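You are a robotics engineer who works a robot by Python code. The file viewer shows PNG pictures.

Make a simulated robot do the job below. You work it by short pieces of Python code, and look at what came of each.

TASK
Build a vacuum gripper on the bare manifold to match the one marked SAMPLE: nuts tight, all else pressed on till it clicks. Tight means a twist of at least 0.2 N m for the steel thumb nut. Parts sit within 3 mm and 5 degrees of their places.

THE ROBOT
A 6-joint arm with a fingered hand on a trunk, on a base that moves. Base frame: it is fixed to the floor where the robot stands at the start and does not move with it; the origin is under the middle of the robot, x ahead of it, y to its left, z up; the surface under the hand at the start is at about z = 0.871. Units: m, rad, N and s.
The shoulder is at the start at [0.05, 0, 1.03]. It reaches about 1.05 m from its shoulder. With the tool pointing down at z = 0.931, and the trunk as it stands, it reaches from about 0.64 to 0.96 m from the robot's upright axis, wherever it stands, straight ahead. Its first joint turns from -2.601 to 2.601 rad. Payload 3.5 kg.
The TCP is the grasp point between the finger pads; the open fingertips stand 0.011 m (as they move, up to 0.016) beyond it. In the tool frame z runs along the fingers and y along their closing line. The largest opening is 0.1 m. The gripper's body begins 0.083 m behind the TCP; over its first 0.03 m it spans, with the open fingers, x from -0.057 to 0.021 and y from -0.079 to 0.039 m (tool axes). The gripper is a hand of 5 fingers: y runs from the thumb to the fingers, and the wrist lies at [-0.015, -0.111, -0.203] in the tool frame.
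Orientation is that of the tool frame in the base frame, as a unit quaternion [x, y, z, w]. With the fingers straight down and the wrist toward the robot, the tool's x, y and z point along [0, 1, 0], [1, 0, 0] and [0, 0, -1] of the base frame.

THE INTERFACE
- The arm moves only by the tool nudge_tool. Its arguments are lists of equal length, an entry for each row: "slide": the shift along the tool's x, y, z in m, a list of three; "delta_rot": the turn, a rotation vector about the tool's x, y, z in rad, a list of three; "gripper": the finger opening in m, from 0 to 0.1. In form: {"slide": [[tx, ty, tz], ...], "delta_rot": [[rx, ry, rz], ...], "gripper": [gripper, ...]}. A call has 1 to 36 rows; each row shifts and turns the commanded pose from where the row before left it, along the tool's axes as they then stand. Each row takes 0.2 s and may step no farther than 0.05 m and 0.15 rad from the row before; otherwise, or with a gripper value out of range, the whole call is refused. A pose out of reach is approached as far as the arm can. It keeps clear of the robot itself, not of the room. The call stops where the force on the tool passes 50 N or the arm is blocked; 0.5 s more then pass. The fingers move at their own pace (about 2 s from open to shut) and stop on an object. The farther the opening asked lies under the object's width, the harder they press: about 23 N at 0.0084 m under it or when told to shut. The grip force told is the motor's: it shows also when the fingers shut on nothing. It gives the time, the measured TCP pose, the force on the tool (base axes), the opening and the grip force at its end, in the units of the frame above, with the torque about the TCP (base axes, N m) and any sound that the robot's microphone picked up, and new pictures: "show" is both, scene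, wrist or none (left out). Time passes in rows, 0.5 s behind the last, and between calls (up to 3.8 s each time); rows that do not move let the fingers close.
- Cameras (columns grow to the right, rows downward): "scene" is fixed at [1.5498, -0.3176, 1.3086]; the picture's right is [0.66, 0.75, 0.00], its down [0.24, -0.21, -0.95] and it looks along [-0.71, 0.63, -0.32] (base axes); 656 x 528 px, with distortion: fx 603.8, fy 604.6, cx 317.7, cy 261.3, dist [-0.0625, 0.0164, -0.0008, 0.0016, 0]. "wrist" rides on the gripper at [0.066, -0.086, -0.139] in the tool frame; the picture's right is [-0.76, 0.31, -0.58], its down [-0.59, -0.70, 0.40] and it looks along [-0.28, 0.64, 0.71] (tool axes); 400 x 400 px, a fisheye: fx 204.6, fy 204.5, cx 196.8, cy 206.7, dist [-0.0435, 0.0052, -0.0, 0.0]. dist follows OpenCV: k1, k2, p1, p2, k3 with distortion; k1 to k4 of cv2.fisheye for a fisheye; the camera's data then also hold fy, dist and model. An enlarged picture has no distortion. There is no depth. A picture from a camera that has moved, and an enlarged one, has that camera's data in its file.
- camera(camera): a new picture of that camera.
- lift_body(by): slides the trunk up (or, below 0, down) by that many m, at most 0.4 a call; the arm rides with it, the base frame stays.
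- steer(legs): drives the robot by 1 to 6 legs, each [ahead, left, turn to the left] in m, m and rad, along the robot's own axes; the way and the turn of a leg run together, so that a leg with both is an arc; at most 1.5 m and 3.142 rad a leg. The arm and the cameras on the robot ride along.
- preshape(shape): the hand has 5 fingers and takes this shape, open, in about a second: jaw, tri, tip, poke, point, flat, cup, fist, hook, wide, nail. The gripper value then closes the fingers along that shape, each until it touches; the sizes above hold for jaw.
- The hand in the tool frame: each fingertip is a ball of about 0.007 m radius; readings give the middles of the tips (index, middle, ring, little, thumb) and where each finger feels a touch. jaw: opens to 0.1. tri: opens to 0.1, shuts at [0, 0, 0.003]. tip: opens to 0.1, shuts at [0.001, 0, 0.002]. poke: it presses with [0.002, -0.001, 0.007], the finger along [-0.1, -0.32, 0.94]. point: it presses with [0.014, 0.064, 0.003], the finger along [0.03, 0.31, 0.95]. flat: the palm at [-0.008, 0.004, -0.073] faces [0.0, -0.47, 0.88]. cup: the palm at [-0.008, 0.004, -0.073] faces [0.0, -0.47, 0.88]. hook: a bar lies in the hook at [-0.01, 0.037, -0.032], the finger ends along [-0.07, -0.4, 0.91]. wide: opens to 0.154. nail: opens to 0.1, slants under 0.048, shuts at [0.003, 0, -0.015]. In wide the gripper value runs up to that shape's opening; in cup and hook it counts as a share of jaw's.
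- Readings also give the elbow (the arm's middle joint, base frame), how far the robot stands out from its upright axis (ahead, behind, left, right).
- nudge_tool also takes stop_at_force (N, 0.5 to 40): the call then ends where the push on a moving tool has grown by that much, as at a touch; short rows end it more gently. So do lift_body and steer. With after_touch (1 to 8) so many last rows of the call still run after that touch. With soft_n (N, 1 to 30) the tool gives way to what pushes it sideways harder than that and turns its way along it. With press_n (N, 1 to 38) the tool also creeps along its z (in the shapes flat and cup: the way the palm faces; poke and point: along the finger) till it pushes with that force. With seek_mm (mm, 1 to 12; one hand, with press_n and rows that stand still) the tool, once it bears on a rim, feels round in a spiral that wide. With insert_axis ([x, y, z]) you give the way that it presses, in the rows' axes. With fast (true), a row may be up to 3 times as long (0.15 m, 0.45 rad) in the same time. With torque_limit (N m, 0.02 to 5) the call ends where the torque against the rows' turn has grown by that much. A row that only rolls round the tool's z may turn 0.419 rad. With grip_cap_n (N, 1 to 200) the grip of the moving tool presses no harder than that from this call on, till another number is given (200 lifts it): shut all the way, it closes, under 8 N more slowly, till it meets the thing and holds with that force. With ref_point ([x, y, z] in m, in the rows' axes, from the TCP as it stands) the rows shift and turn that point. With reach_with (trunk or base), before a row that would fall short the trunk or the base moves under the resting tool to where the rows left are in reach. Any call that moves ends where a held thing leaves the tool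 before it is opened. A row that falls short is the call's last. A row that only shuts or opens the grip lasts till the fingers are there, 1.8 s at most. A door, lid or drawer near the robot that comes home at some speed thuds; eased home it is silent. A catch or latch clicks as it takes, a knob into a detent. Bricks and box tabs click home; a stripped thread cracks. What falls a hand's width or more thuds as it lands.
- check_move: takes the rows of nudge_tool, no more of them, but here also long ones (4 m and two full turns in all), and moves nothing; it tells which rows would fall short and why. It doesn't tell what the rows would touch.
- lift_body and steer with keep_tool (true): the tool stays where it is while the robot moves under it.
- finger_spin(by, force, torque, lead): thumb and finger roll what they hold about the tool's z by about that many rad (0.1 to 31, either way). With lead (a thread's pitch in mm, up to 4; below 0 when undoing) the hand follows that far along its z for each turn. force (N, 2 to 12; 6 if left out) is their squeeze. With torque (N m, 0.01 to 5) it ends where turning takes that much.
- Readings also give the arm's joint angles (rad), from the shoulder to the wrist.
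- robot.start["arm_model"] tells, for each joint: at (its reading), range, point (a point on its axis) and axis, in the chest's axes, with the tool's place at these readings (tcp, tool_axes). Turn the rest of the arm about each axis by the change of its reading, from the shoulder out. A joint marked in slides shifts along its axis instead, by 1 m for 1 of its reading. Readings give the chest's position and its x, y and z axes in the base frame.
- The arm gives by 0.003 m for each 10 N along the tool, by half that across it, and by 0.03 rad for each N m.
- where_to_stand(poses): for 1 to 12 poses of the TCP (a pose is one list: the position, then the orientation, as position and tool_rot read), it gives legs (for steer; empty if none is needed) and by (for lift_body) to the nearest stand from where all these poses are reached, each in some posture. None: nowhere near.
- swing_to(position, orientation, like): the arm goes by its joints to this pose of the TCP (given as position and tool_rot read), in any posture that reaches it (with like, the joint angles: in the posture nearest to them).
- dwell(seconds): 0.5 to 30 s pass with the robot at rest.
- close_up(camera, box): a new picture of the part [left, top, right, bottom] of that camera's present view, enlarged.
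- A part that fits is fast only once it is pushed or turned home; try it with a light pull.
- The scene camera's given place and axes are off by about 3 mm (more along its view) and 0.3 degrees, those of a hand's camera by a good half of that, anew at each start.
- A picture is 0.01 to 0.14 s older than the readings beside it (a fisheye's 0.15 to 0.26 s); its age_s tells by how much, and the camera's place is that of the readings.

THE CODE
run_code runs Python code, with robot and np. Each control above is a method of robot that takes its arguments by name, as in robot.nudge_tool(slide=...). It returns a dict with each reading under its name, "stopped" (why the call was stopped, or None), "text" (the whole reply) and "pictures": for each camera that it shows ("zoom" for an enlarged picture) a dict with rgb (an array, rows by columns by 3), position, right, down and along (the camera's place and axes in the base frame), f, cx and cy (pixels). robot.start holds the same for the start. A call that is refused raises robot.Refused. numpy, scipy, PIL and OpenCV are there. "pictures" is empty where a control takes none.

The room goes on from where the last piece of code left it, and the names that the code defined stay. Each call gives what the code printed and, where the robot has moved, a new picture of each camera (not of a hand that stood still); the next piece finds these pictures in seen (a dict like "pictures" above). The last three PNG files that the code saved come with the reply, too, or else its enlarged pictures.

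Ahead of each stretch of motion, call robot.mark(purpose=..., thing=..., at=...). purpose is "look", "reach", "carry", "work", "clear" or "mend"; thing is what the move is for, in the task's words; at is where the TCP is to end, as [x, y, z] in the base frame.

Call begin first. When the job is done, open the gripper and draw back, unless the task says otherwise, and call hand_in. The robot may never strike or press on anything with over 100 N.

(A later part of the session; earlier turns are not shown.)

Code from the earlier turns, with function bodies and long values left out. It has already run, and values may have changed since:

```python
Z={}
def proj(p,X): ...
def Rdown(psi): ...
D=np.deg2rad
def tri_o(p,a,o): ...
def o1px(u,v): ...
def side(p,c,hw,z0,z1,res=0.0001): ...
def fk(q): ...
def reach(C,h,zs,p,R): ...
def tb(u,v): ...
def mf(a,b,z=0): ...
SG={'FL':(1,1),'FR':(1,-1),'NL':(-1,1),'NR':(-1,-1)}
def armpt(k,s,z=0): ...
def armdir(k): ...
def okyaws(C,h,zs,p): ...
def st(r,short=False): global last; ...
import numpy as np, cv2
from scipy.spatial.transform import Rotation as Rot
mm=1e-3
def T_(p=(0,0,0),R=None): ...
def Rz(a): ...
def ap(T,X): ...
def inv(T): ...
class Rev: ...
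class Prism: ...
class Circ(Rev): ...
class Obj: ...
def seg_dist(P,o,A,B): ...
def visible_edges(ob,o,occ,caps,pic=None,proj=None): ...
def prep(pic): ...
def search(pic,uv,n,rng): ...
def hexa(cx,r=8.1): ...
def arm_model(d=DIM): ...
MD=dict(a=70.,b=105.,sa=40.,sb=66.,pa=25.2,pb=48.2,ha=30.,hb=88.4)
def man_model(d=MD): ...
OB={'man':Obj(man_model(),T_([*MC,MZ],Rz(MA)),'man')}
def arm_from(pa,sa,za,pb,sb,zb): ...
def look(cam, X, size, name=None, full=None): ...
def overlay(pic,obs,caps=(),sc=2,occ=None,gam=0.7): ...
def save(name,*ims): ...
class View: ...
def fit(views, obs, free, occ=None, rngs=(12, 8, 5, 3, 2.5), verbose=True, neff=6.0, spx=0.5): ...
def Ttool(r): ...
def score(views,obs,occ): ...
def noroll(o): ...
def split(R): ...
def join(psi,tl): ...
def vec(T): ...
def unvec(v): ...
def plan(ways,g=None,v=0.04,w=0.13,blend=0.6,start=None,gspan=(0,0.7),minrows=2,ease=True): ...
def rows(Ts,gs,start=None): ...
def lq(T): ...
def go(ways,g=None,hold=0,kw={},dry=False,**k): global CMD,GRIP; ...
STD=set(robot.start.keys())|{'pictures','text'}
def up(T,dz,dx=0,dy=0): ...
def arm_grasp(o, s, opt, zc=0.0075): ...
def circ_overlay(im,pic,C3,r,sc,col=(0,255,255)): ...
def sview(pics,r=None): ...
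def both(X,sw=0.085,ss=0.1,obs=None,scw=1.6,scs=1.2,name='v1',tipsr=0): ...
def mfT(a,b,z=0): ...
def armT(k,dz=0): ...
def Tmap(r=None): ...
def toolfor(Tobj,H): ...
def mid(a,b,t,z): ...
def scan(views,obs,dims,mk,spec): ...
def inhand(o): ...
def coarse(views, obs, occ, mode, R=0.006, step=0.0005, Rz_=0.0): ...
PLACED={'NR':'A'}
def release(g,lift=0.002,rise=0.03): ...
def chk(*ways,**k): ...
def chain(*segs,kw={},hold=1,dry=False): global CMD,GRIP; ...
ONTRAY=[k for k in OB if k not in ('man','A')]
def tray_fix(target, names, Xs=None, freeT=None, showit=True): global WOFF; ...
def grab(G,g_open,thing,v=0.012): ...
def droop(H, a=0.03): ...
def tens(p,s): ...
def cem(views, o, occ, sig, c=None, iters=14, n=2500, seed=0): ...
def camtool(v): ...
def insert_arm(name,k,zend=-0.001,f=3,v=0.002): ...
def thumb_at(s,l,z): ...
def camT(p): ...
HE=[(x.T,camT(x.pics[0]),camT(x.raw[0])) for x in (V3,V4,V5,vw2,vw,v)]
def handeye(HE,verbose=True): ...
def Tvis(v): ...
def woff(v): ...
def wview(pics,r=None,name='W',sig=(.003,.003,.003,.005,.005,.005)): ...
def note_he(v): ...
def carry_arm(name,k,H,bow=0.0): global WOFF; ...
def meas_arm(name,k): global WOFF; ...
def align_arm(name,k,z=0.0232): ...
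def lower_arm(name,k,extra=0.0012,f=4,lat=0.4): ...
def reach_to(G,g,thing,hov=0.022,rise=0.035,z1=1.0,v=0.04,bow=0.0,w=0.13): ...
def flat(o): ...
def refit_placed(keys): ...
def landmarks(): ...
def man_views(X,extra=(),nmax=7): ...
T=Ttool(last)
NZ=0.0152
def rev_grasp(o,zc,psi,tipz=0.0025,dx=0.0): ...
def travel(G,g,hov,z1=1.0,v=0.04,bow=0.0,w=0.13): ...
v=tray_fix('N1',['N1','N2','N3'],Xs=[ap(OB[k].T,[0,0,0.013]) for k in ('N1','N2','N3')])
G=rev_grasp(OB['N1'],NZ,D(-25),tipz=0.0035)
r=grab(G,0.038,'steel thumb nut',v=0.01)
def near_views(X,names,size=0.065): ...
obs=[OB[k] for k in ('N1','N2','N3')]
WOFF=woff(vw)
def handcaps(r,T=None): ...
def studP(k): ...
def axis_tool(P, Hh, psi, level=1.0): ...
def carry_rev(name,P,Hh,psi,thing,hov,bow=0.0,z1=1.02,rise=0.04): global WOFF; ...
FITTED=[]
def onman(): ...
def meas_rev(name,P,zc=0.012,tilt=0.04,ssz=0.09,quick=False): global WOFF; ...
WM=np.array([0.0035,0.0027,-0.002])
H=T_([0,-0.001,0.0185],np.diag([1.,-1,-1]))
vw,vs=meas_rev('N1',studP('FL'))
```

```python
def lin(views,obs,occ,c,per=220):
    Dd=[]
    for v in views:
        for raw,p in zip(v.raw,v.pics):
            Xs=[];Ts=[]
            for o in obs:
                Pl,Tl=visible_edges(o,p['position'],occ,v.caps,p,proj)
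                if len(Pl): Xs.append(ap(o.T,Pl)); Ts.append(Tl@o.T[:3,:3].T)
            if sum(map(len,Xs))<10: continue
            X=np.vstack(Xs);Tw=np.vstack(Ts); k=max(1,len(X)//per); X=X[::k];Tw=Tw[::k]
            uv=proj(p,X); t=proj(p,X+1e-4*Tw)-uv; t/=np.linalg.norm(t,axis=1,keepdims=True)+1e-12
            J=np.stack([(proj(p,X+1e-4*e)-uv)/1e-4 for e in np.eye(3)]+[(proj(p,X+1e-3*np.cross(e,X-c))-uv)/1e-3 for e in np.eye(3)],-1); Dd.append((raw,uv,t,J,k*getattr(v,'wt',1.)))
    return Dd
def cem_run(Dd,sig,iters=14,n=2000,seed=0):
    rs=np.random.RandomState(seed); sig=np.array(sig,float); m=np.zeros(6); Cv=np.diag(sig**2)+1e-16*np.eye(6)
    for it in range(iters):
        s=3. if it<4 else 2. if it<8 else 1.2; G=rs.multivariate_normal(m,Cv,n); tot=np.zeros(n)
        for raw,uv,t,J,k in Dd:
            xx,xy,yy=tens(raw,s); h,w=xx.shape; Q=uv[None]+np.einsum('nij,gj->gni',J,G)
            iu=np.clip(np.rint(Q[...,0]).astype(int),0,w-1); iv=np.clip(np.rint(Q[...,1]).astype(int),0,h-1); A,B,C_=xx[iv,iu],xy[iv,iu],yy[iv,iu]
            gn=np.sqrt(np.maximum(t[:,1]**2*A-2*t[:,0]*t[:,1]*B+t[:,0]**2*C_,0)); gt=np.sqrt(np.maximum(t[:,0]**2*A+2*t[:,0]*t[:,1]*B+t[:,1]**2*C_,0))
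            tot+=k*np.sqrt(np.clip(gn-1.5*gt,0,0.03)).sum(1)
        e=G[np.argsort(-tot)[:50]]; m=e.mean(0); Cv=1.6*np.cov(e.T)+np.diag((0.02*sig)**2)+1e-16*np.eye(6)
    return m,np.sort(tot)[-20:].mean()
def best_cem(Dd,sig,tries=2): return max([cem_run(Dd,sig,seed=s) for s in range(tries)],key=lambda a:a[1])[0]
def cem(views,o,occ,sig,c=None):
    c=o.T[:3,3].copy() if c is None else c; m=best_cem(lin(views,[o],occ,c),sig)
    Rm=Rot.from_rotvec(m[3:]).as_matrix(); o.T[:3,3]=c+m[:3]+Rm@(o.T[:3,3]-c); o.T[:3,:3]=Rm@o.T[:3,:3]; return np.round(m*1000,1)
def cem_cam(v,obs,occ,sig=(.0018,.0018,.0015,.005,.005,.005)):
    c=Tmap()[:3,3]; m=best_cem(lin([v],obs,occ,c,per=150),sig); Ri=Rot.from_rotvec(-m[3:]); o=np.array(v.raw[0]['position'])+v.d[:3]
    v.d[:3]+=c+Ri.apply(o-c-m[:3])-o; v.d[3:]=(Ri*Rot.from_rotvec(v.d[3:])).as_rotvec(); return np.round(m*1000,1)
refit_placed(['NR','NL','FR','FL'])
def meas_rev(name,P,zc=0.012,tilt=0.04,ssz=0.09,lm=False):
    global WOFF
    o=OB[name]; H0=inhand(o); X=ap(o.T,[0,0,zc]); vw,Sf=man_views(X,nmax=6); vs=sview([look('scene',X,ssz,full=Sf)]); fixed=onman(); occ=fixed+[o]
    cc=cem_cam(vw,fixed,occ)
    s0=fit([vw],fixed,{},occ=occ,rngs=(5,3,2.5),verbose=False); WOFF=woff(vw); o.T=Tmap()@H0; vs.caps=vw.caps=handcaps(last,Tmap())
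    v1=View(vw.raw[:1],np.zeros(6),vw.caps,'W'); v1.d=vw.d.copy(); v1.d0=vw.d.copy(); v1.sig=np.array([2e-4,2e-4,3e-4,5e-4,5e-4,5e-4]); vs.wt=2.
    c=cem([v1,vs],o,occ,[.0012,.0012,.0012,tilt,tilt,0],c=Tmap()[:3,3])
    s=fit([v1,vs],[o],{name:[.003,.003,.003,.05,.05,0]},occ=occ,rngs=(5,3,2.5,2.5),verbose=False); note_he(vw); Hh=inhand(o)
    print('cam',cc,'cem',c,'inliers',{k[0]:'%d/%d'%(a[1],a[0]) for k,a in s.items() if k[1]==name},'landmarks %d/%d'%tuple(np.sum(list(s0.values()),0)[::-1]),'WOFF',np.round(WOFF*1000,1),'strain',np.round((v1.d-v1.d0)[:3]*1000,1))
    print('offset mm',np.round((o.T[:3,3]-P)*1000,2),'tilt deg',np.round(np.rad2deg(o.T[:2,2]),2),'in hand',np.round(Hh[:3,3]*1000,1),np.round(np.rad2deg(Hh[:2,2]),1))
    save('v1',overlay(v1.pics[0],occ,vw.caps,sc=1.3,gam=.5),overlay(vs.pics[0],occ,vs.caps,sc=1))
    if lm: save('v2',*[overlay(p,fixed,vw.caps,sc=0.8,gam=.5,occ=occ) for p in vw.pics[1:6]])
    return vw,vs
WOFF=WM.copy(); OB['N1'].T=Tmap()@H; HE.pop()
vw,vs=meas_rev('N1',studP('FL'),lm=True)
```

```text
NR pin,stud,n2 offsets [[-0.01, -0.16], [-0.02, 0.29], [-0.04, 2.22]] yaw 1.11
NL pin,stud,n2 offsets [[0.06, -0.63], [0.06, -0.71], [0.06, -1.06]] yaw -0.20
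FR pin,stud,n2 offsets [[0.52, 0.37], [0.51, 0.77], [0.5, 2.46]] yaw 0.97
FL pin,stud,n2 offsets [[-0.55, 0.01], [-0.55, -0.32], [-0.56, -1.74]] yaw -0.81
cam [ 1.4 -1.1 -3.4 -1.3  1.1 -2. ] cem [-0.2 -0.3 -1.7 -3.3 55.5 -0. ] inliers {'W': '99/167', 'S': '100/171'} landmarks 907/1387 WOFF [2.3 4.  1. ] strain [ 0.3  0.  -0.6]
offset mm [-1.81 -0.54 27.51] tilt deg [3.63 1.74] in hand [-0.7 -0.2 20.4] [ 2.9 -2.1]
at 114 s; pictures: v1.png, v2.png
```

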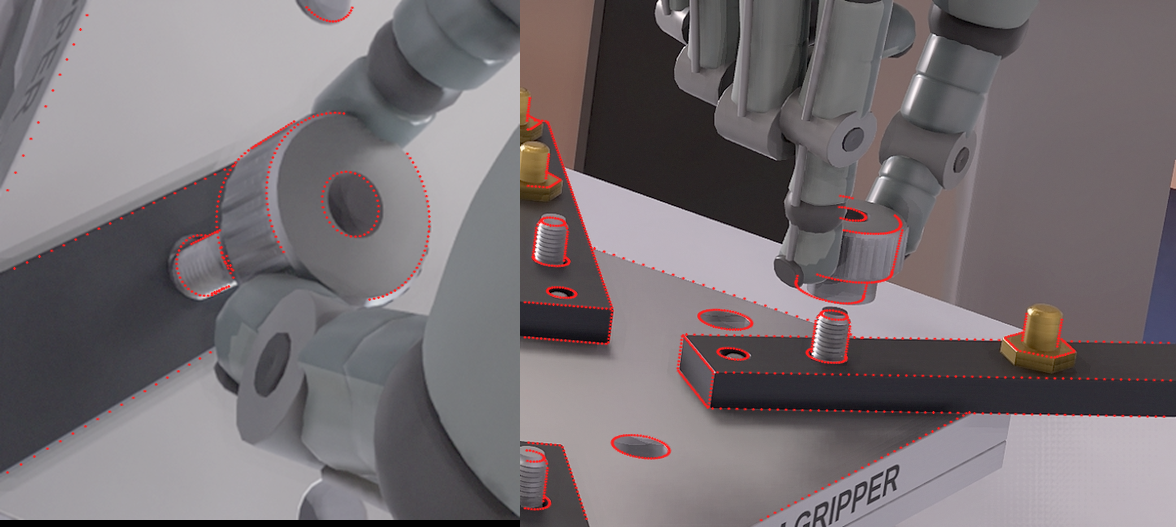

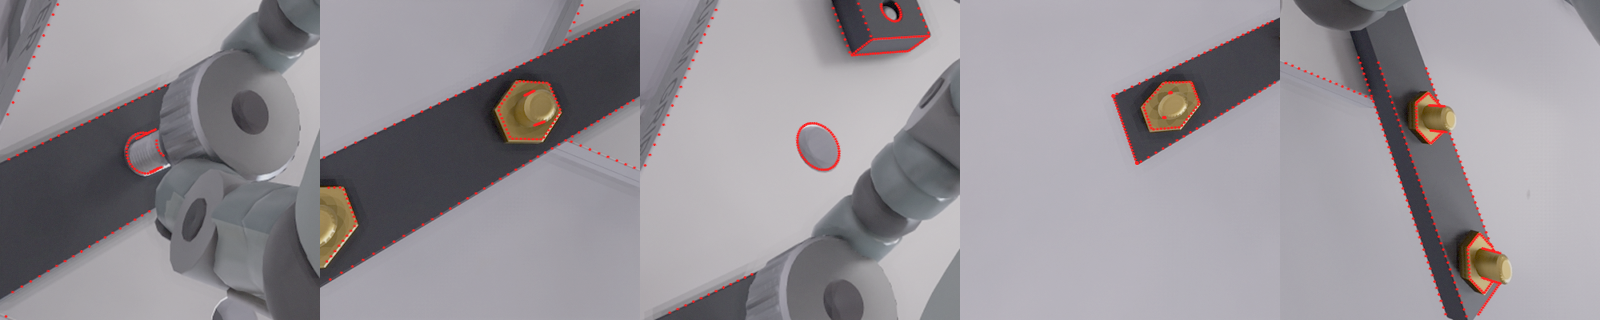

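```python
print(vw.raw[0]['age_s'],vs.raw[0]['age_s'])
st(robot.dwell(seconds=0.5),True); HE.pop()
WOFF=WM.copy(); OB['N1'].T=Tmap()@H
vw,vs=meas_rev('N1',studP('FL'))
```

```text
0.214 0.074
t 114.5 p [1.2037, 0.5104, 0.9769] psi -100.10 z [-0.0062 -0.0015 -1.    ] F [0.1, -0.5, -0.2] M [-0.02, -0.02, 0.02] op 0.0212 gf 23.0 stopped None
cam [ 0.5 -1.2 -0.7 -1.4  3.  -1.5] cem [  0.1   0.9   0.7 -21.2 -29.3   0. ] inliers {'W': '119/173', 'S': '137/171'} landmarks 886/1400 WOFF [ 3.1  4.  -2. ] strain [0.  0.1 0.3]
offset mm [ 0.42  1.1  27.21] tilt deg [-1.18 -0.27] in hand [ 0.5 -1.9 17.7] [-1.4  0.6]
at 114 s; pictures: scene, wrist, v1.png
```

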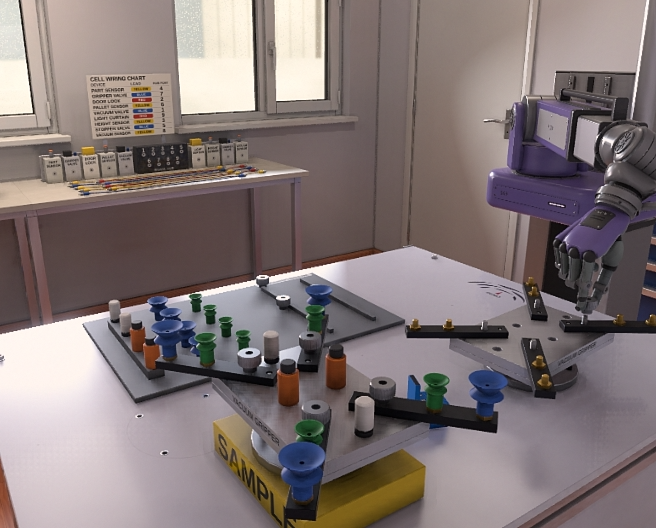

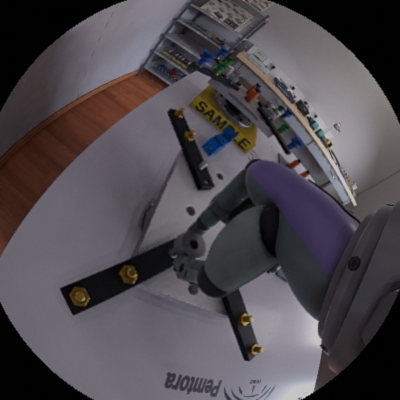

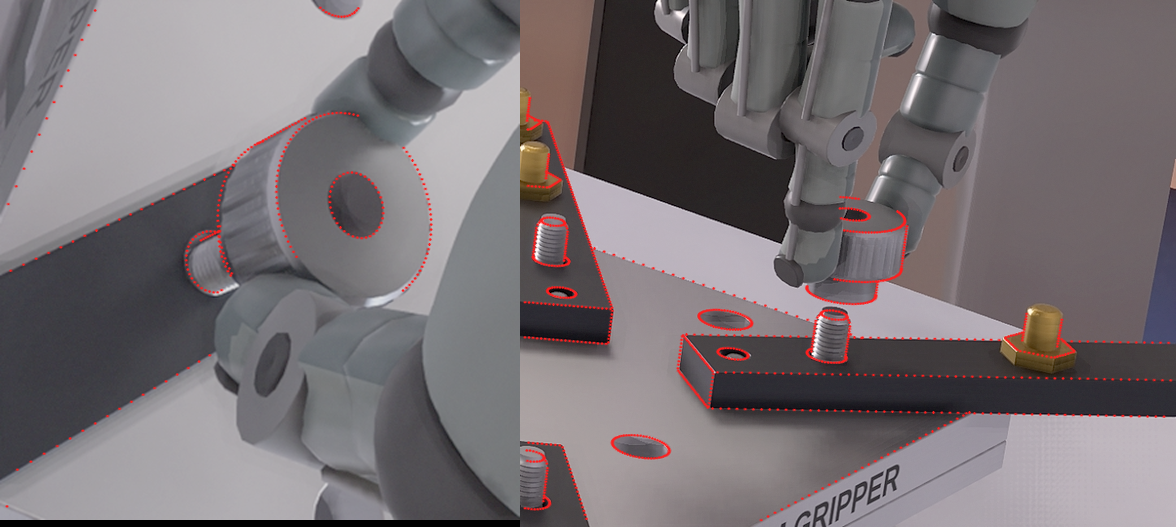

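```python
def cur_psi(): return split(Ttool(last)[:3,:3])[0]
def move_held(name,P,lev=1.0,lat=1.0):
    # tool pose that brings the held part's origin to P, turned upright
    o=OB[name]; Tm=Tmap(); a=o.T[:3,2]; c=np.cross(a,[0,0,1.]); Rm=Rot.from_rotvec(lev*c).as_matrix(); p=o.T[:3,3]
    q=np.r_[p[:2]+lat*(P[:2]-p[:2]),P[2]]; T=T_(q)@T_(R=Rm)@T_(-p)@Tm; T[:3,3]-=WOFF; return T
P=studP('FL'); Hh=inhand(OB['N1'])
robot.mark(purpose='carry',thing='steel thumb nut',at=[float(x) for x in move_held('N1',P+[0,0,0.018])[:3,3]])
r=chain(([move_held('N1',P+[0,0,0.024],0.8)],None,dict(v=0.002,minrows=2)),([move_held('N1',P+[0,0,0.0165],0.8)],None,dict(v=0.001,ease=False)),hold=2,kw=dict(stop_at_force=3))
st(robot.dwell(seconds=0.5),True)
OB['N1'].T=Tmap()@Hh
vw,vs=meas_rev('N1',P)
```

```text
t 117.4 p [1.2027, 0.5111, 0.965] psi -100.09 z [-0.0206 -0.0062 -0.9998] F [0.0, -0.3, -0.3] M [-0.01, 0.0, 0.0] op 0.0211 gf 23.0 stopped None
   rows 14 err mm [-0.9  1.7 -1.2] mrad [-1. -2.  0.] {'mean force': [-0.91, -0.36, -0.23], 'touch': [[0.0012, 0.0107, 0.0032], None, None, None, [0.0002, -0.0144, 0.0018]]}
t 117.9 p [1.2027, 0.5111, 0.965] psi -100.09 z [-0.0206 -0.0062 -0.9998] F [-0.5, -0.4, -1.3] M [0.01, 0.0, 0.02] op 0.0211 gf 22.5 stopped None
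cam [-0.8  1.1 -0.7  2.6 -1.8 -1.4] cem [ 0.3 -0.1  0.4 -8.7 12.6  0. ] inliers {'W': '110/173', 'S': '126/169'} landmarks 887/1370 WOFF [ 4.1  3.1 -1.4] strain [-0.   0.   0.3]
offset mm [ 0.18  0.57 16.12] tilt deg [ 0.03 -0.23] in hand [ 0.6 -1.8 17.5] [-1.   0.8]
at 118 s; pictures: scene, wrist, v1.png
```

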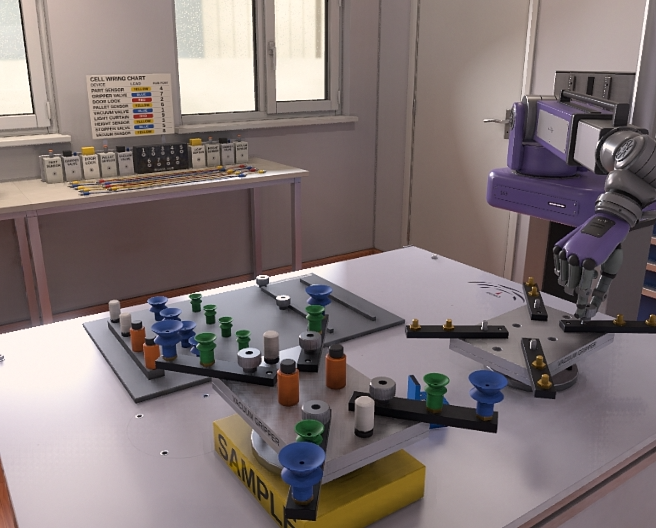

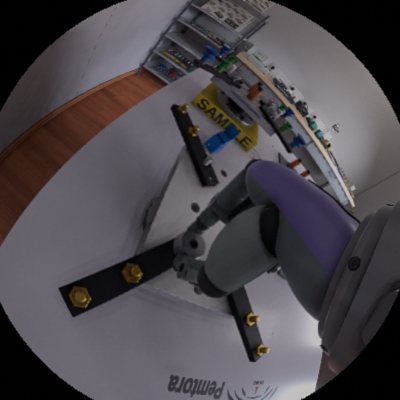

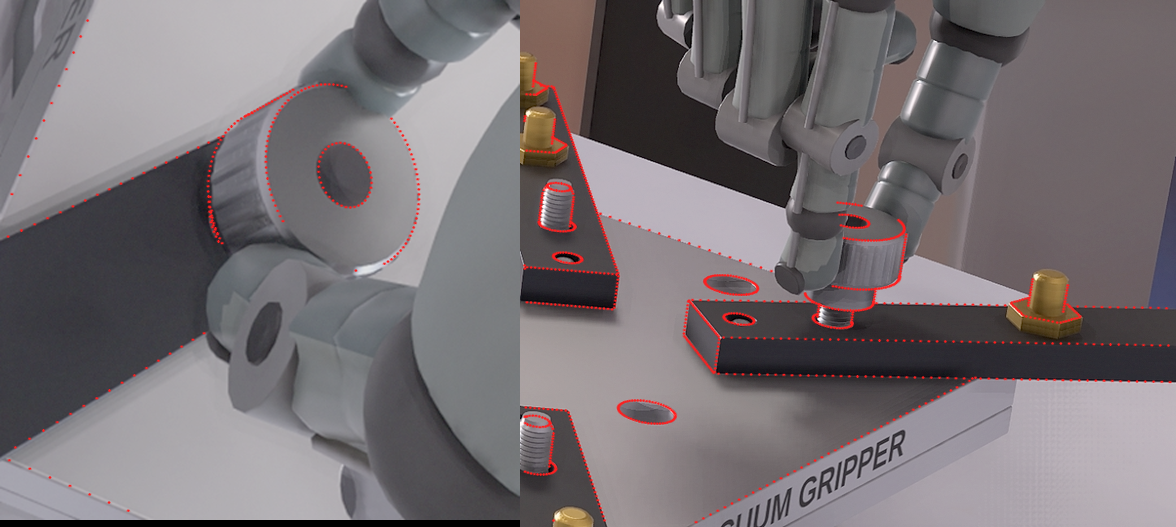

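```python
T=Ttool(last); Hh=inhand(OB['N1'])
r=chain(([up(T,-0.0055,0,-0.0003)],None,dict(v=0.0007,ease=False)),hold=0,kw=dict(stop_at_force=2.5))
st(robot.dwell(seconds=0.5),True); print(last['text'][:400])
OB['N1'].T=Tmap()@Hh
vw,vs=meas_rev('N1',P)
```

```text
t 119.3 p [1.2025, 0.5102, 0.9641] psi -100.09 z [-0.0206 -0.0062 -0.9998] F [-1.8, -1.3, 0.9] M [-0.02, 0.02, 0.02] op 0.0199 gf 23.2 stopped stopped in row 4: the force on the tool changed by as much as was asked; the commanded pose now lies on the row's line, as far along as the tool got
   rows 8 err mm [-0.2 -0.6  4.6] mrad [0. 0. 0.] {'touch': [[0.0008, 0.0105, 0.0032], None, None, None, [0.0011, -0.0138, 0.0015]], 'stopped in row 4': "the force on the tool changed by as much as was asked; the commanded pose now lies on the row's line, as far along as the tool got"}
t 119.8 p [1.2025, 0.5102, 0.9641] psi -100.09 z [-0.0206 -0.0062 -0.9998] F [-0.8, -1.1, 1.0] M [-0.03, 0.0, 0.01] op 0.0199 gf 23.0 stopped None
clock: 119.8
position: [1.2025, 0.5102, 0.9641]
tool_rot: [0.996, -0.088, -0.01, 0.004]
ft_force: [-0.8, -1.1, 1.0]
mean force: [-1.46, -0.68, 0.45]
moment: [-0.03, 0.0, 0.01]
opening: 0.0199
grasp_force: 23.0
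shape: tip
fingertips: [[0.0012, 0.0159, 0.0027], [-0.008, -0.015, -0.0483], [-0.0218, -0.019, -0.0549], [-0.032, -0.0164, -0.0616], [0.0007, -0.0189, 0.0014]]
touch: [[0.0008, 0.011, 0.003]
cam [ 0.4 -0.7  0.1  1.9  0.7 -1.5] cem [  0.1  -0.    0.3 -52.4   5.4   0. ] inliers {'W': '111/174', 'S': '128/168'} landmarks 900/1335 WOFF [ 3.8  3.8 -1.9] strain [-0.   0.1  0.4]
offset mm [ 0.08  0.19 14.85] tilt deg [-1.18  0.53] in hand [ 0.9 -1.6 17.4] [-2.4  0.2]
at 120 s; pictures: scene, wrist, v1.png
```

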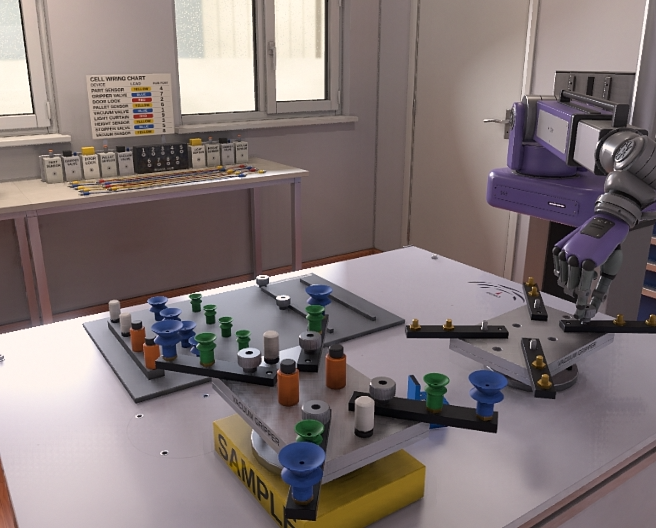

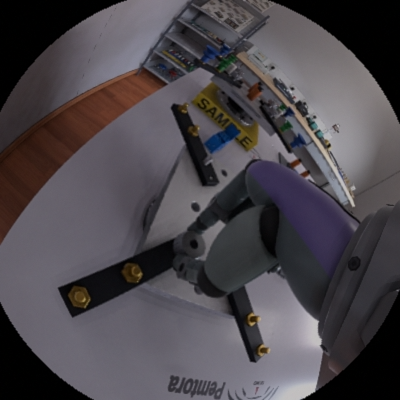

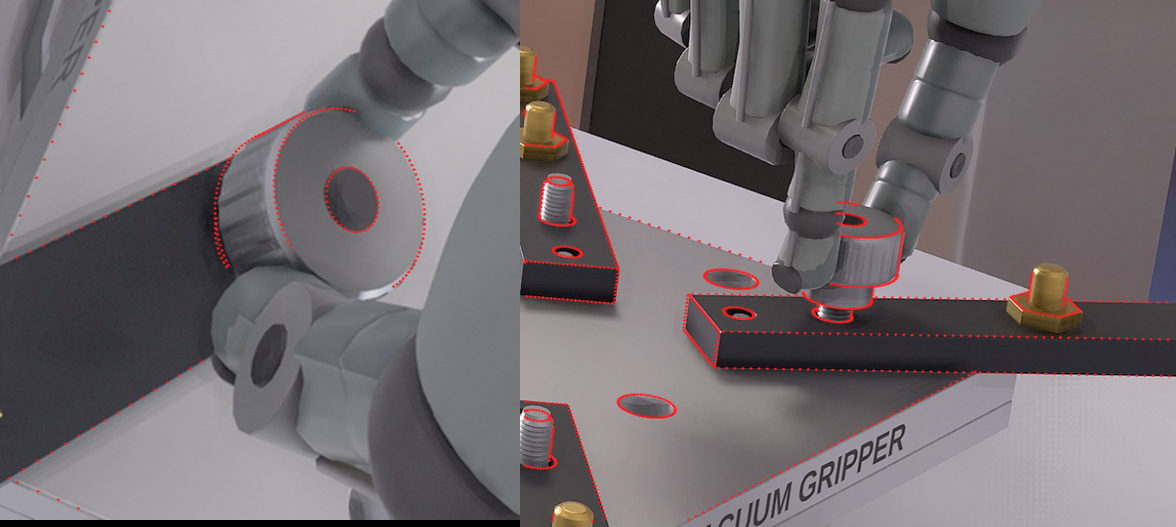

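```python
robot.mark(purpose='work',thing='steel thumb nut',at=[float(x) for x in up(Ttool(last),-0.005)[:3,3]])
r=robot.finger_spin(by=31,lead=1.25,torque=0.3); st(r); print(r['text'])
st(robot.dwell(seconds=0.5),True)
both(P+[0,0,0.02],sw=0.065,ss=0.09,obs=[],scw=1.3,scs=1)
```

```text
t 202.7 p [1.2117, 0.5261, 0.9582] psi -26.82 z [-0.0055  0.0013 -1.    ] F [-0.5, 2.6, -0.2] M [0.01, 0.0, -0.01] op 0.0001 gf 5.1 stopped the grip shut on nothing
{'mean force': [-0.95, 3.64, 0.14], 'shape': 'tip', 'fingertips': [[0.0042, -0.0018, -0.0009], [-0.008, -0.015, -0.0483], [-0.0224, -0.0197, -0.0556], [-0.0321, -0.0173, -0.0631], [0.0023, -0.0119, 0.0029]], 'joint angles': [-0.639, 1.541, 0.0, 0.101, 0.401, -1.026, -0.714], 'trunk travel left (down, up)': [-0.676, 0.034], 'robot x, y, heading': [0.8297, 1.12, -1.703], 'chest position': [0.8312, 1.1208, 1.1795], 'fingers rolled': 21.834, 'strokes': 29}
clock: 202.7
position: [1.2117, 0.5261, 0.9582]
tool_rot: [0.852, 0.524, -0.002, -0.002]
ft_force: [-0.5, 2.6, -0.2]
mean force: [-0.95, 3.64, 0.14]
moment: [0.01, 0.0, -0.01]
opening: 0.0001
grasp_force: 5.1
shape: tip
fingertips: [[0.0042, -0.0018, -0.0009], [-0.008, -0.015, -0.0483], [-0.0224, -0.0197, -0.0556], [-0.0321, -0.0173, -0.0631], [0.0023, -0.0119, 0.0029]]
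joint angles: [-0.639, 1.541, 0.0, 0.101, 0.401, -1.026, -0.714]
elbow: [1.0549, 0.6519, 1.1674]
trunk travel left (down, up): [-0.676, 0.034]
robot x, y, heading: [0.8297, 1.12, -1.703]
stands out: [0.606, 0.333, 0.501, 0.31]
chest position: [0.8312, 1.1208, 1.1795]
chest axes: [[-0.1311, -0.9914, -0.0003], [0.9914, -0.1311, -0.0015], [0.0014, -0.0005, 1.0]]
fingers rolled: 21.834
strokes: 29
stopped: the grip shut on nothing
t 203.2 p [1.2116, 0.5263, 0.9581] psi -26.82 z [-0.0055  0.0013 -1.    ] F [-1.5, 3.1, 0.6] M [0.0, -0.01, -0.04] op 0.0001 gf 23.1 stopped None
at 203 s; pictures: scene, wrist, v1.png
```

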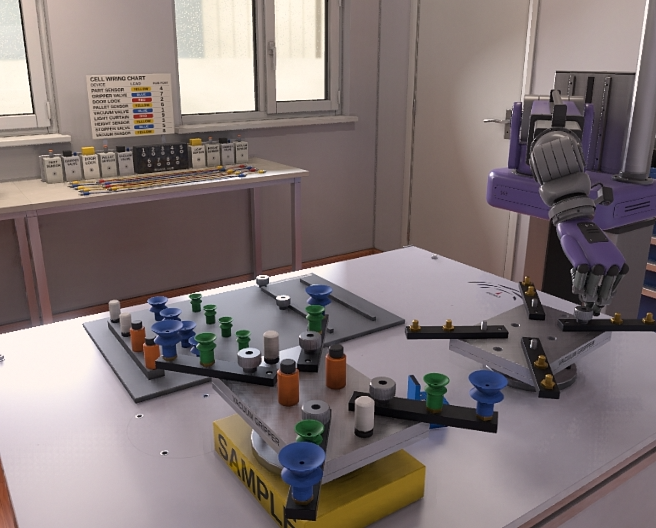

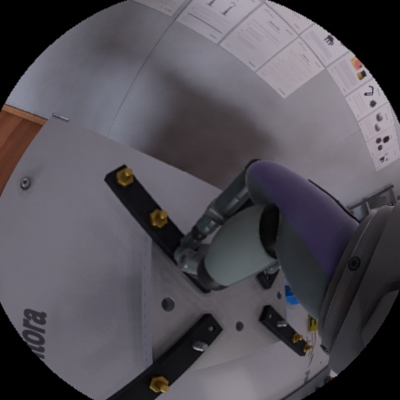

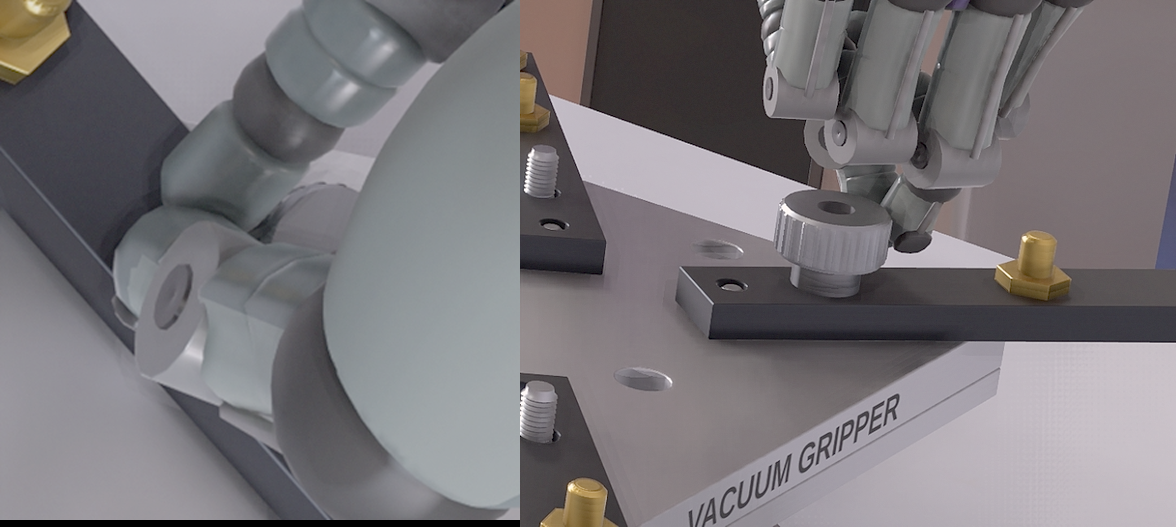

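```python
Sf=robot.camera(camera='scene')['pictures']['scene']
Tman0=OB['man'].T.copy(); REL={n:inv(Tman0)@OB[n].T for n in PLACED.values()}
OB['N1'].T=T_(studP('FL')+[0,0,0.01]); REL['N1']=inv(Tman0)@OB['N1'].T
vs=sview([look('scene',X,0.17,full=Sf) for X in (mfT(-0.06,-0.09,0.01),mfT(0.06,-0.09,0.01),mfT(0,0.06,0.01),mfT(0.06,0.1,0.01))])
group=onman()+[OB['N1']]; c=OB['man'].T[:3,3].copy()
m=best_cem(lin([vs],group,group,c),[.003,.003,.0002,.0005,.0005,.03],tries=3); print(m)
Tn=T_(c+m[:3]*[1,1,0])@T_(R=Rz(m[5]))@T_(-c)
for o in group: o.T=Tn@o.T
fit([vs],group,{**{o.name:[.002,.002,0,0,0,.02] for o in group},'N1':[.001,.001,.002,.01,.01,0]},rngs=(6,4,2.5,2.5))
print('manifold moved',OB['man'].T[:3,3]-Tman0[:3,3]); print('nut',OB['N1'].T[:3,3]-studP('FL'))
refit_placed(list(PLACED))
save('v1',overlay(vs.pics[0],group,vs.caps,sc=1),overlay(vs.pics[3],group,vs.caps,sc=1))
save('v2',look('scene',mfT(0,0,-0.04),0.22,full=Sf)['rgb'],Z['s_man']['rgb'])
```

```text
[-0.0016 -0.0004  0.0005  0.      0.0005  0.0296]
 view S [ 2.9 -1.4 -3.9  0.7  4.9 -0.5] man 958/1259 A 589/627 D 579/624 C 517/687 B 668/785 N1 498/594
  man [1.1605 0.4521 0.93  ] axis [0. 0. 1.] yaw -2.26 sd [0.  0.  0.  0.  0.  0.3]
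  A [1.1333 0.4054 0.93  ] axis [0. 0. 1.] yaw -131.01 sd [0.  0.  0.  0.  0.  0.9]
  D [1.1372 0.5019 0.93  ] axis [-0.  0.  1.] yaw 126.85 sd [0.  0.1 0.  0.  0.  0.4]
  C [1.1849 0.4023 0.93  ] axis [ 0. -0.  1.] yaw -51.44 sd [0.  0.1 0.  0.  0.  0.4]
  B [1.1873 0.4991 0.93  ] axis [0. 0. 1.] yaw 47.26 sd [0.  0.  0.  0.  0.  0.8]
  N1 [1.2025 0.5188 0.9392] axis [-0.005  0.013  1.   ] yaw 1.70 sd [0.3 0.8 0.3 3.1 2.5 0. ]
manifold moved [-0.002   0.0002  0.    ]
nut [-0.0007  0.0022  0.0092]
NR pin,stud,n2 offsets [[-0.45, -0.4], [-0.45, 0.01], [-0.47, 1.78]] yaw 1.01
NL pin,stud,n2 offsets [[0.56, -0.48], [0.56, -0.73], [0.55, -1.83]] yaw -0.63
FR pin,stud,n2 offsets [[1.13, 0.71], [1.13, 1.11], [1.11, 2.8]] yaw 0.97
FL pin,stud,n2 offsets [[-0.43, 0.06], [-0.43, -0.23], [-0.43, -1.46]] yaw -0.70
at 203 s; pictures: v1.png, v2.png
```

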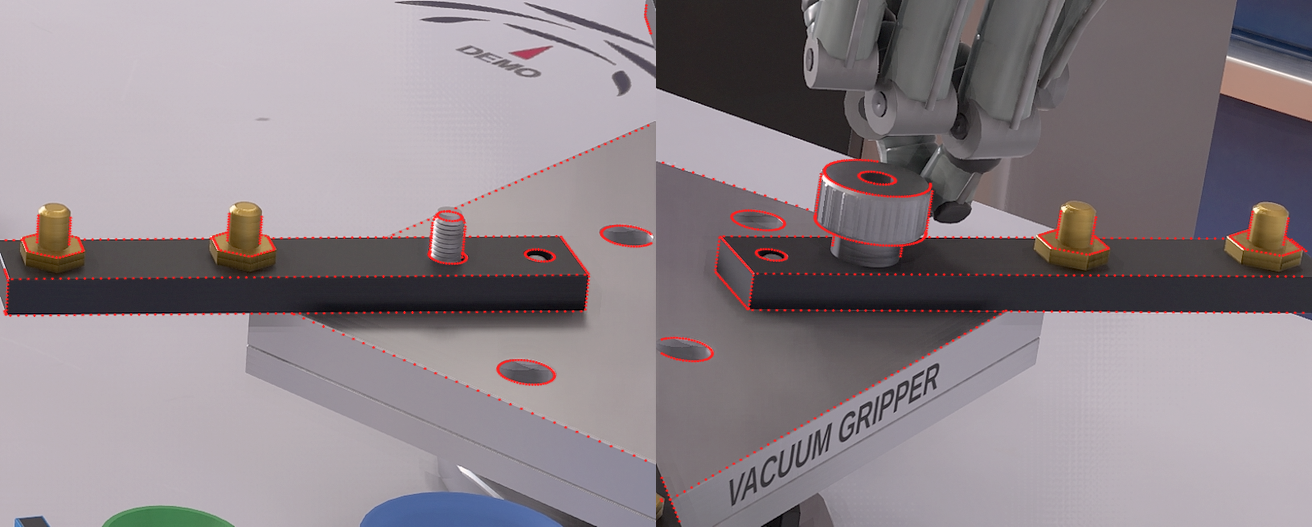

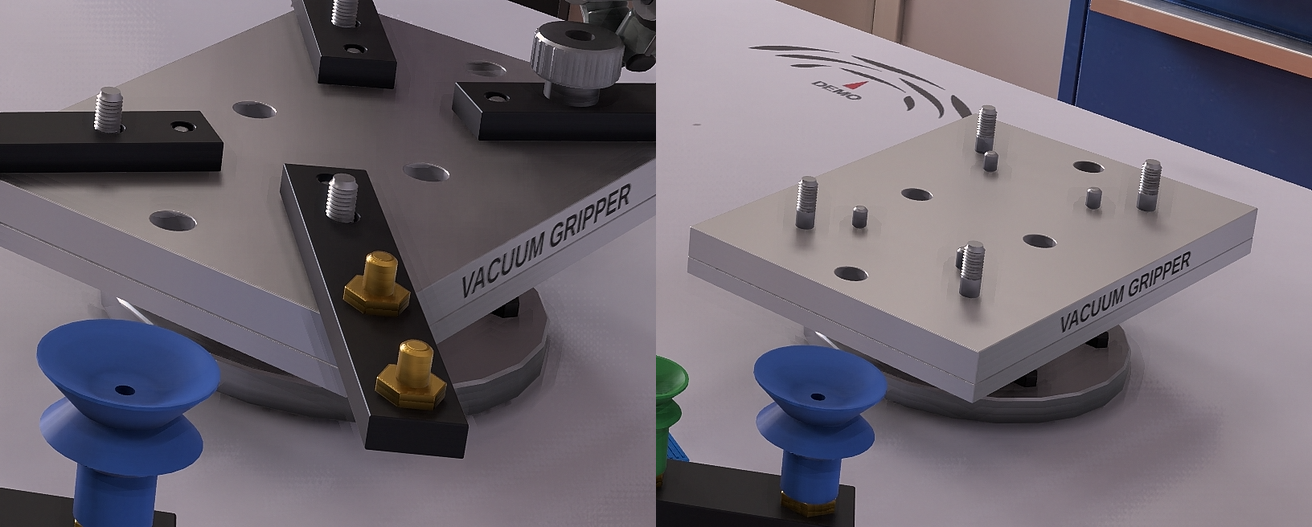

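```python
OB['N1'].T=T_(studP('FL')+[0,0,0.01]); FITTED.append('N1')
WOFF=np.array([0.0038,0.0035,-0.0018]); GRIP=0.0
T=Ttool(last); G=rev_grasp(OB['N1'],0.0148,cur_psi(),tipz=0.003); G=G@T_([-0.0005,0.0012,0]); print(inv(T)@G)
robot.mark(purpose='mend',thing='steel thumb nut',at=[float(x) for x in G[:3,3]])
r=chain(([T],0.04,dict(minrows=1)),([G],None,dict(v=0.008)),hold=3)
def man_fix(X,showit=True,free={}):
    global WOFF
    vw,Sf=man_views(X,nmax=6); fixed=onman(); cc=cem_cam(vw,fixed,fixed); s0=fit([vw],fixed,free,rngs=(5,3,2.5),verbose=False); WOFF=woff(vw); note_he(vw)
    print('cam',cc,'landmarks %d/%d'%tuple(np.sum(list(s0.values()),0)[::-1]),'WOFF',np.round(WOFF*1000,1))
    if showit:
        vs=sview([look('scene',X,0.09,full=Sf)]); tips=ap(Tmap(),np.array(last['fingertips'])[[0,4]])
        save('v1',circ_overlay(overlay(vw.pics[0],fixed,vw.caps,sc=1.3,gam=.5),vw.pics[0],tips,0.0073,1.3),circ_overlay(overlay(vs.pics[0],fixed,vs.caps,sc=1),vs.pics[0],tips,0.0073,1))
    return vw
vw=man_fix(ap(OB['N1'].T,[0,0,0.013])); print('nut in hand',np.round(inhand(OB['N1'])[:3,3]*1000,1),last['fingertips'])
```

```text
[[ 1.     -0.      0.0013 -0.0177]
 [-0.      1.      0.0055 -0.0037]
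 [-0.0013 -0.0055  1.     -0.0014]
 [ 0.      0.      0.      1.    ]]
t 205.8 p [1.2003, 0.5105, 0.9592] psi -26.76 z [-0.0055  0.0013 -1.    ] F [0.1, 0.1, 0.2] M [-0.01, 0.02, -0.01] op 0.0424 gf 0.0 stopped None
   rows 9 err mm [-0.  -1.6 -0.4] mrad [1.3 5.5 1. ] {'mean force': [-0.21, 0.12, 0.02]}
cam [ 0.6  0.7  0.  -4.2  0.6 -0. ] landmarks 1304/1933 WOFF [ 3.2  2.8 -1.7]
nut in hand [ 2.9 -1.6 17.5] [[0.0004, 0.027, 0.0036], [-0.009, -0.0124, -0.0317], [-0.0247, -0.0157, -0.0403], [-0.033, -0.0158, -0.0491], [-0.0003, -0.0281, 0.0034]]
at 206 s; pictures: scene, wrist, v1.png
```

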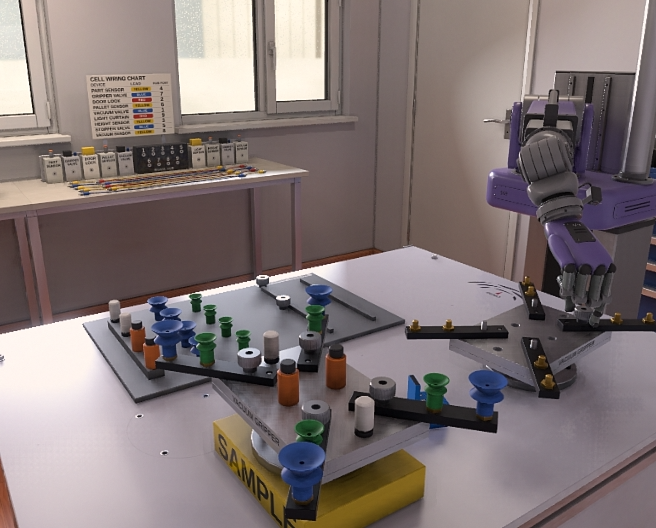

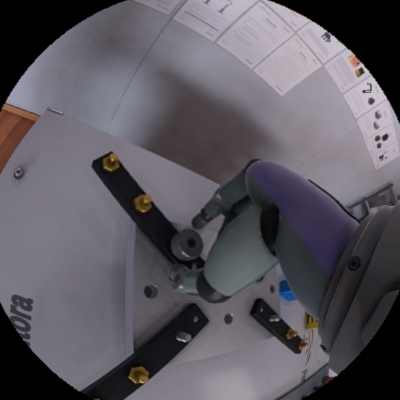

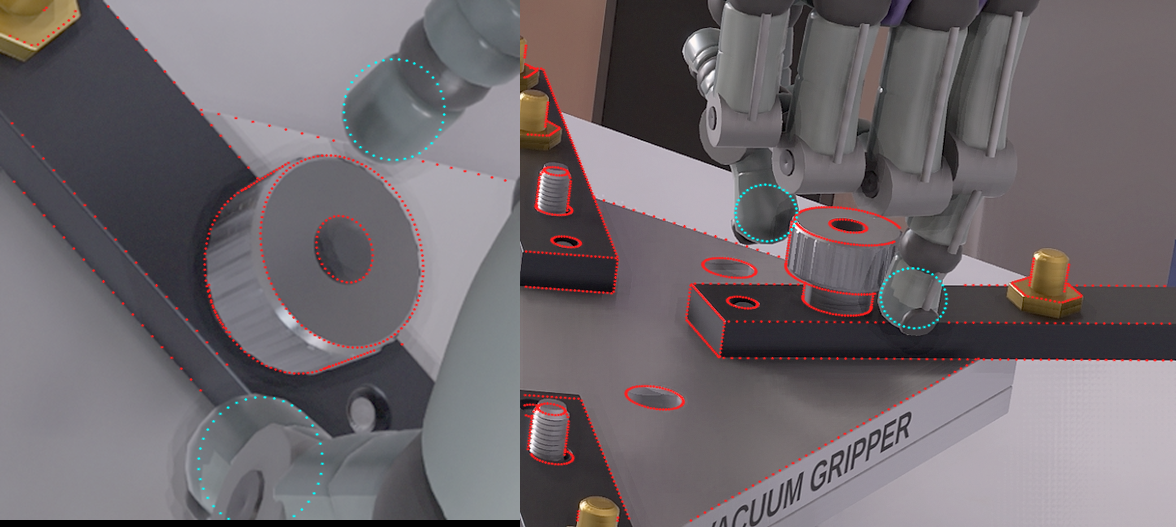

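```python
NC=np.array([0.0005,-0.0013,0.0])
def centre_and_pinch(name):
    h=inhand(OB[name])[:3,3]; G=Ttool(last)@T_([h[0]-NC[0],h[1]-NC[1],0])
    r=chain(([G],0.033,dict(minrows=2)),([G],0.0,dict(minrows=1)),hold=0); print(r['fingertips']); return r
def twist(ang,lim,step=0.05,hold=0):
    n=int(np.ceil(abs(ang)/step)); a=ang/n; sl=(NC-Rz(a)@NC).tolist()
    rw=dict(slide=[sl]*n+[[0,0,0]]*hold,delta_rot=[[0,0,a]]*n+[[0,0,0]]*hold,gripper=[0.0]*(n+hold))
    c=robot.check_move(**rw)['text'].split('\n')[0]; assert c.startswith('every row'),c
    r=robot.nudge_tool(**rw,**({'torque_limit':lim} if lim else {})); st(r,True); print({k:v for k,v in r.items() if k not in STD and 'joints allow' not in k},np.array(r['fingertips'])[[0,4]].tolist()); return r
robot.mark(purpose='work',thing='steel thumb nut',at=last['position'])
centre_and_pinch('N1')
r=twist(0.6,0.28)
```

```text
t 208.1 p [1.201, 0.5116, 0.9614] psi -26.76 z [-0.0055  0.0013 -1.    ] F [0.0, -0.2, -0.3] M [0.01, 0.01, -0.01] op 0.0173 gf 23.0 stopped None
   rows 3 err mm [-0.1 -1.1  2.2] mrad [ 0. -0.  0.] {'touch': [[0.0009, 0.0113, 0.0033], None, None, None, [-0.0007, -0.0143, 0.0017]]}
[[0.0012, 0.0147, 0.0025], [-0.0081, -0.0162, -0.0413], [-0.0234, -0.0194, -0.0492], [-0.0308, -0.018, -0.0579], [0.0001, -0.0189, 0.0021]]
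t 212.1 p [1.1994, 0.5114, 0.9603] psi -61.15 z [-0.0068 -0.0059 -1.    ] F [-3.3, -2.1, -0.3] M [-0.01, 0.01, 0.19] op 0.0185 gf 23.2 stopped None
{'touch': [[0.0006, 0.011, 0.0028], None, None, None, [0.0037, -0.0147, 0.0029]]} [[0.0009, 0.0141, 0.0028], [0.0026, -0.0186, 0.0033]]
at 212 s; pictures: scene, wrist
```

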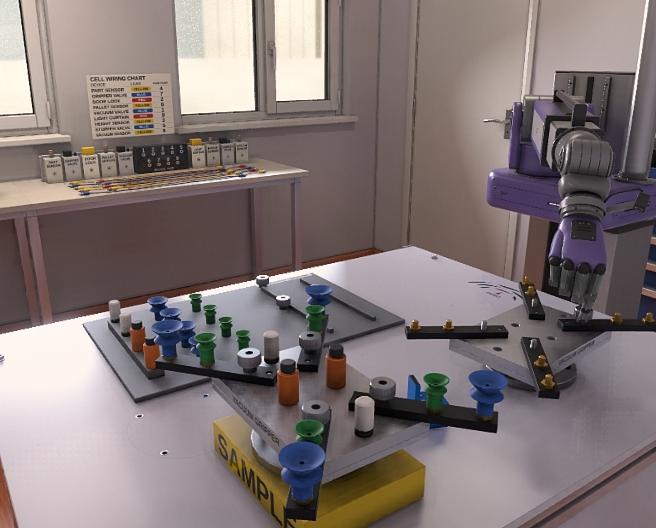

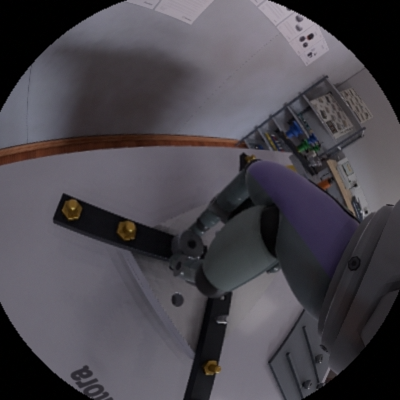

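```python
pa=look('wrist',ap(OB['N1'].T,[0,0,0.013]),0.06)
r=twist(0.4,0.13,hold=0)
r=st(robot.dwell(seconds=0.5),True); print(r['mean force'])
pb=look('wrist',ap(OB['N1'].T,[0,0,0.013]),0.06)
save('v1',overlay(pa,[],sc=1.4,gam=.5),overlay(pb,[],sc=1.4,gam=.5))
```

```text
t 214.1 p [1.1972, 0.5114, 0.9591] psi -84.27 z [-0.0039 -0.0022 -1.    ] F [-10.0, -0.5, 0.0] M [0.0, 0.01, 0.25] op 0.0178 gf 23.3 stopped None
{'touch': [[0.0009, 0.0104, 0.003], None, None, None, [0.0012, -0.0152, 0.0015]]} [[0.0009, 0.0141, 0.0028], [-0.0008, -0.0193, 0.0024]]
t 214.6 p [1.1973, 0.5114, 0.9592] psi -84.27 z [-0.0039 -0.0022 -1.    ] F [-9.3, 0.3, 0.8] M [-0.02, 0.02, 0.25] op 0.0178 gf 23.0 stopped None
[-8.39, -0.18, 0.12]
at 215 s; pictures: scene, wrist, v1.png
```

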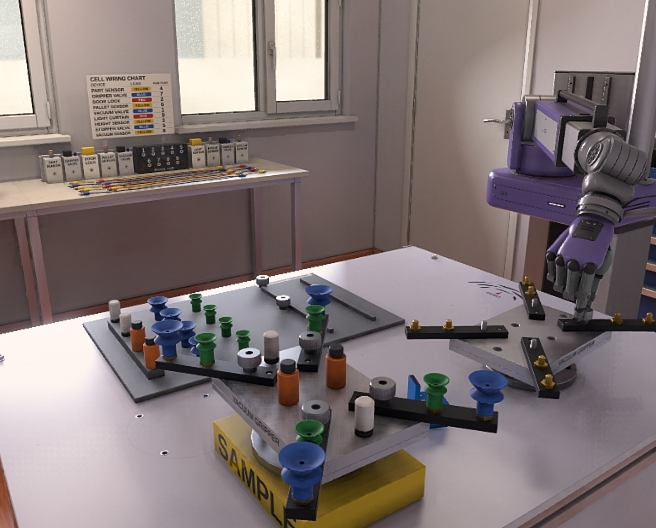

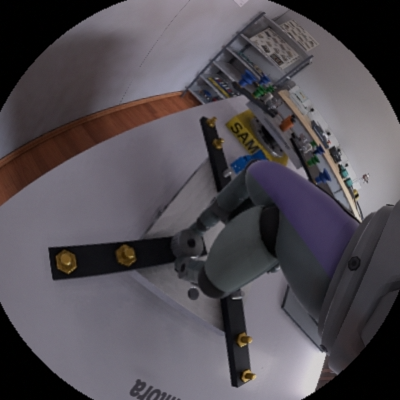

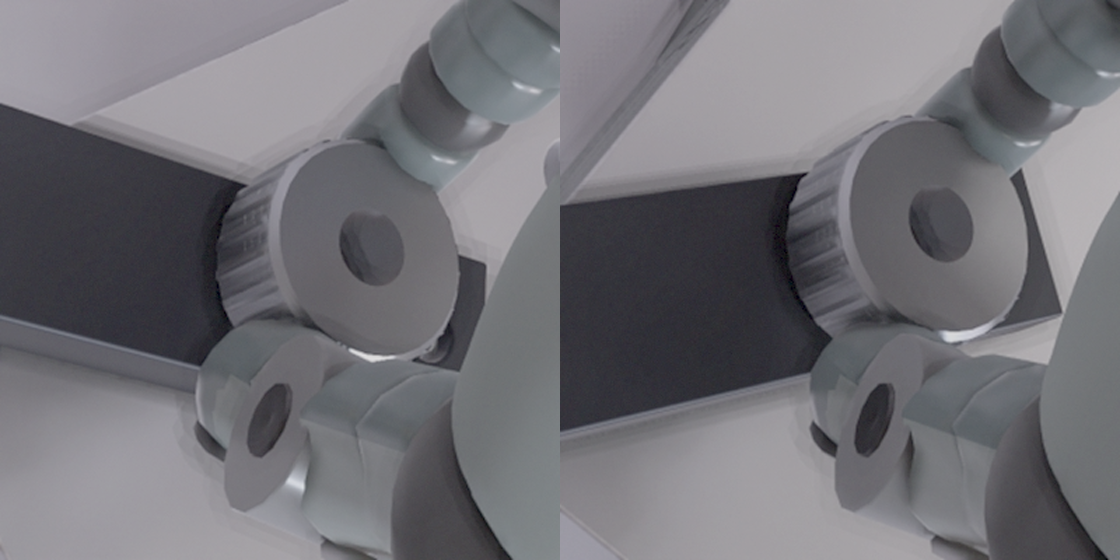

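```python
def refit_all(sig=(.002,.002,0,0,0,.02),wide=False,verbose=True):
    # the whole assembly as one body, from the scene camera
    Sf=robot.camera(camera='scene')['pictures']['scene']; group=onman(); T0m=OB['man'].T.copy()
    vs=sview([look('scene',X,0.17,full=Sf) for X in (mfT(-0.06,-0.09,0.01),mfT(0.06,-0.09,0.01),mfT(0,0.06,0.01),mfT(0.06,0.1,0.01))]); c=T0m[:3,3].copy()
    m=best_cem(lin([vs],group,group,c),[.004,.004,.00005,1e-4,1e-4,.04] if wide else [.001,.001,.00005,1e-4,1e-4,.01],tries=2)
    Tn=T_(c+m[:3]*[1,1,0])@T_(R=Rz(m[5]))@T_(-c)
    for o in group: o.T=Tn@o.T
    if verbose: print('assembly shift mm',np.round(m[:2]*1000,2),'turn deg %.2f'%np.rad2deg(m[5]))
    return vs
vs=refit_all(); refit_placed(['FL'])
vw=man_fix(ap(OB['N1'].T,[0,0,0.013])); print('nut in hand',np.round(inhand(OB['N1'])[:3,3]*1000,1))
```

```text
assembly shift mm [ 0.09 -0.85] turn deg -0.04
FL pin,stud,n2 offsets [[-0.08, 0.71], [-0.08, 0.37], [-0.1, -1.1]] yaw -0.84
cam [ 0.   0.  -0.1  2.7 -5.  -2.5] landmarks 995/1716 WOFF [ 2.9  3.  -1.7]
nut in hand [ 3.3 -1.1 17.5]
at 215 s; pictures: v1.png
```

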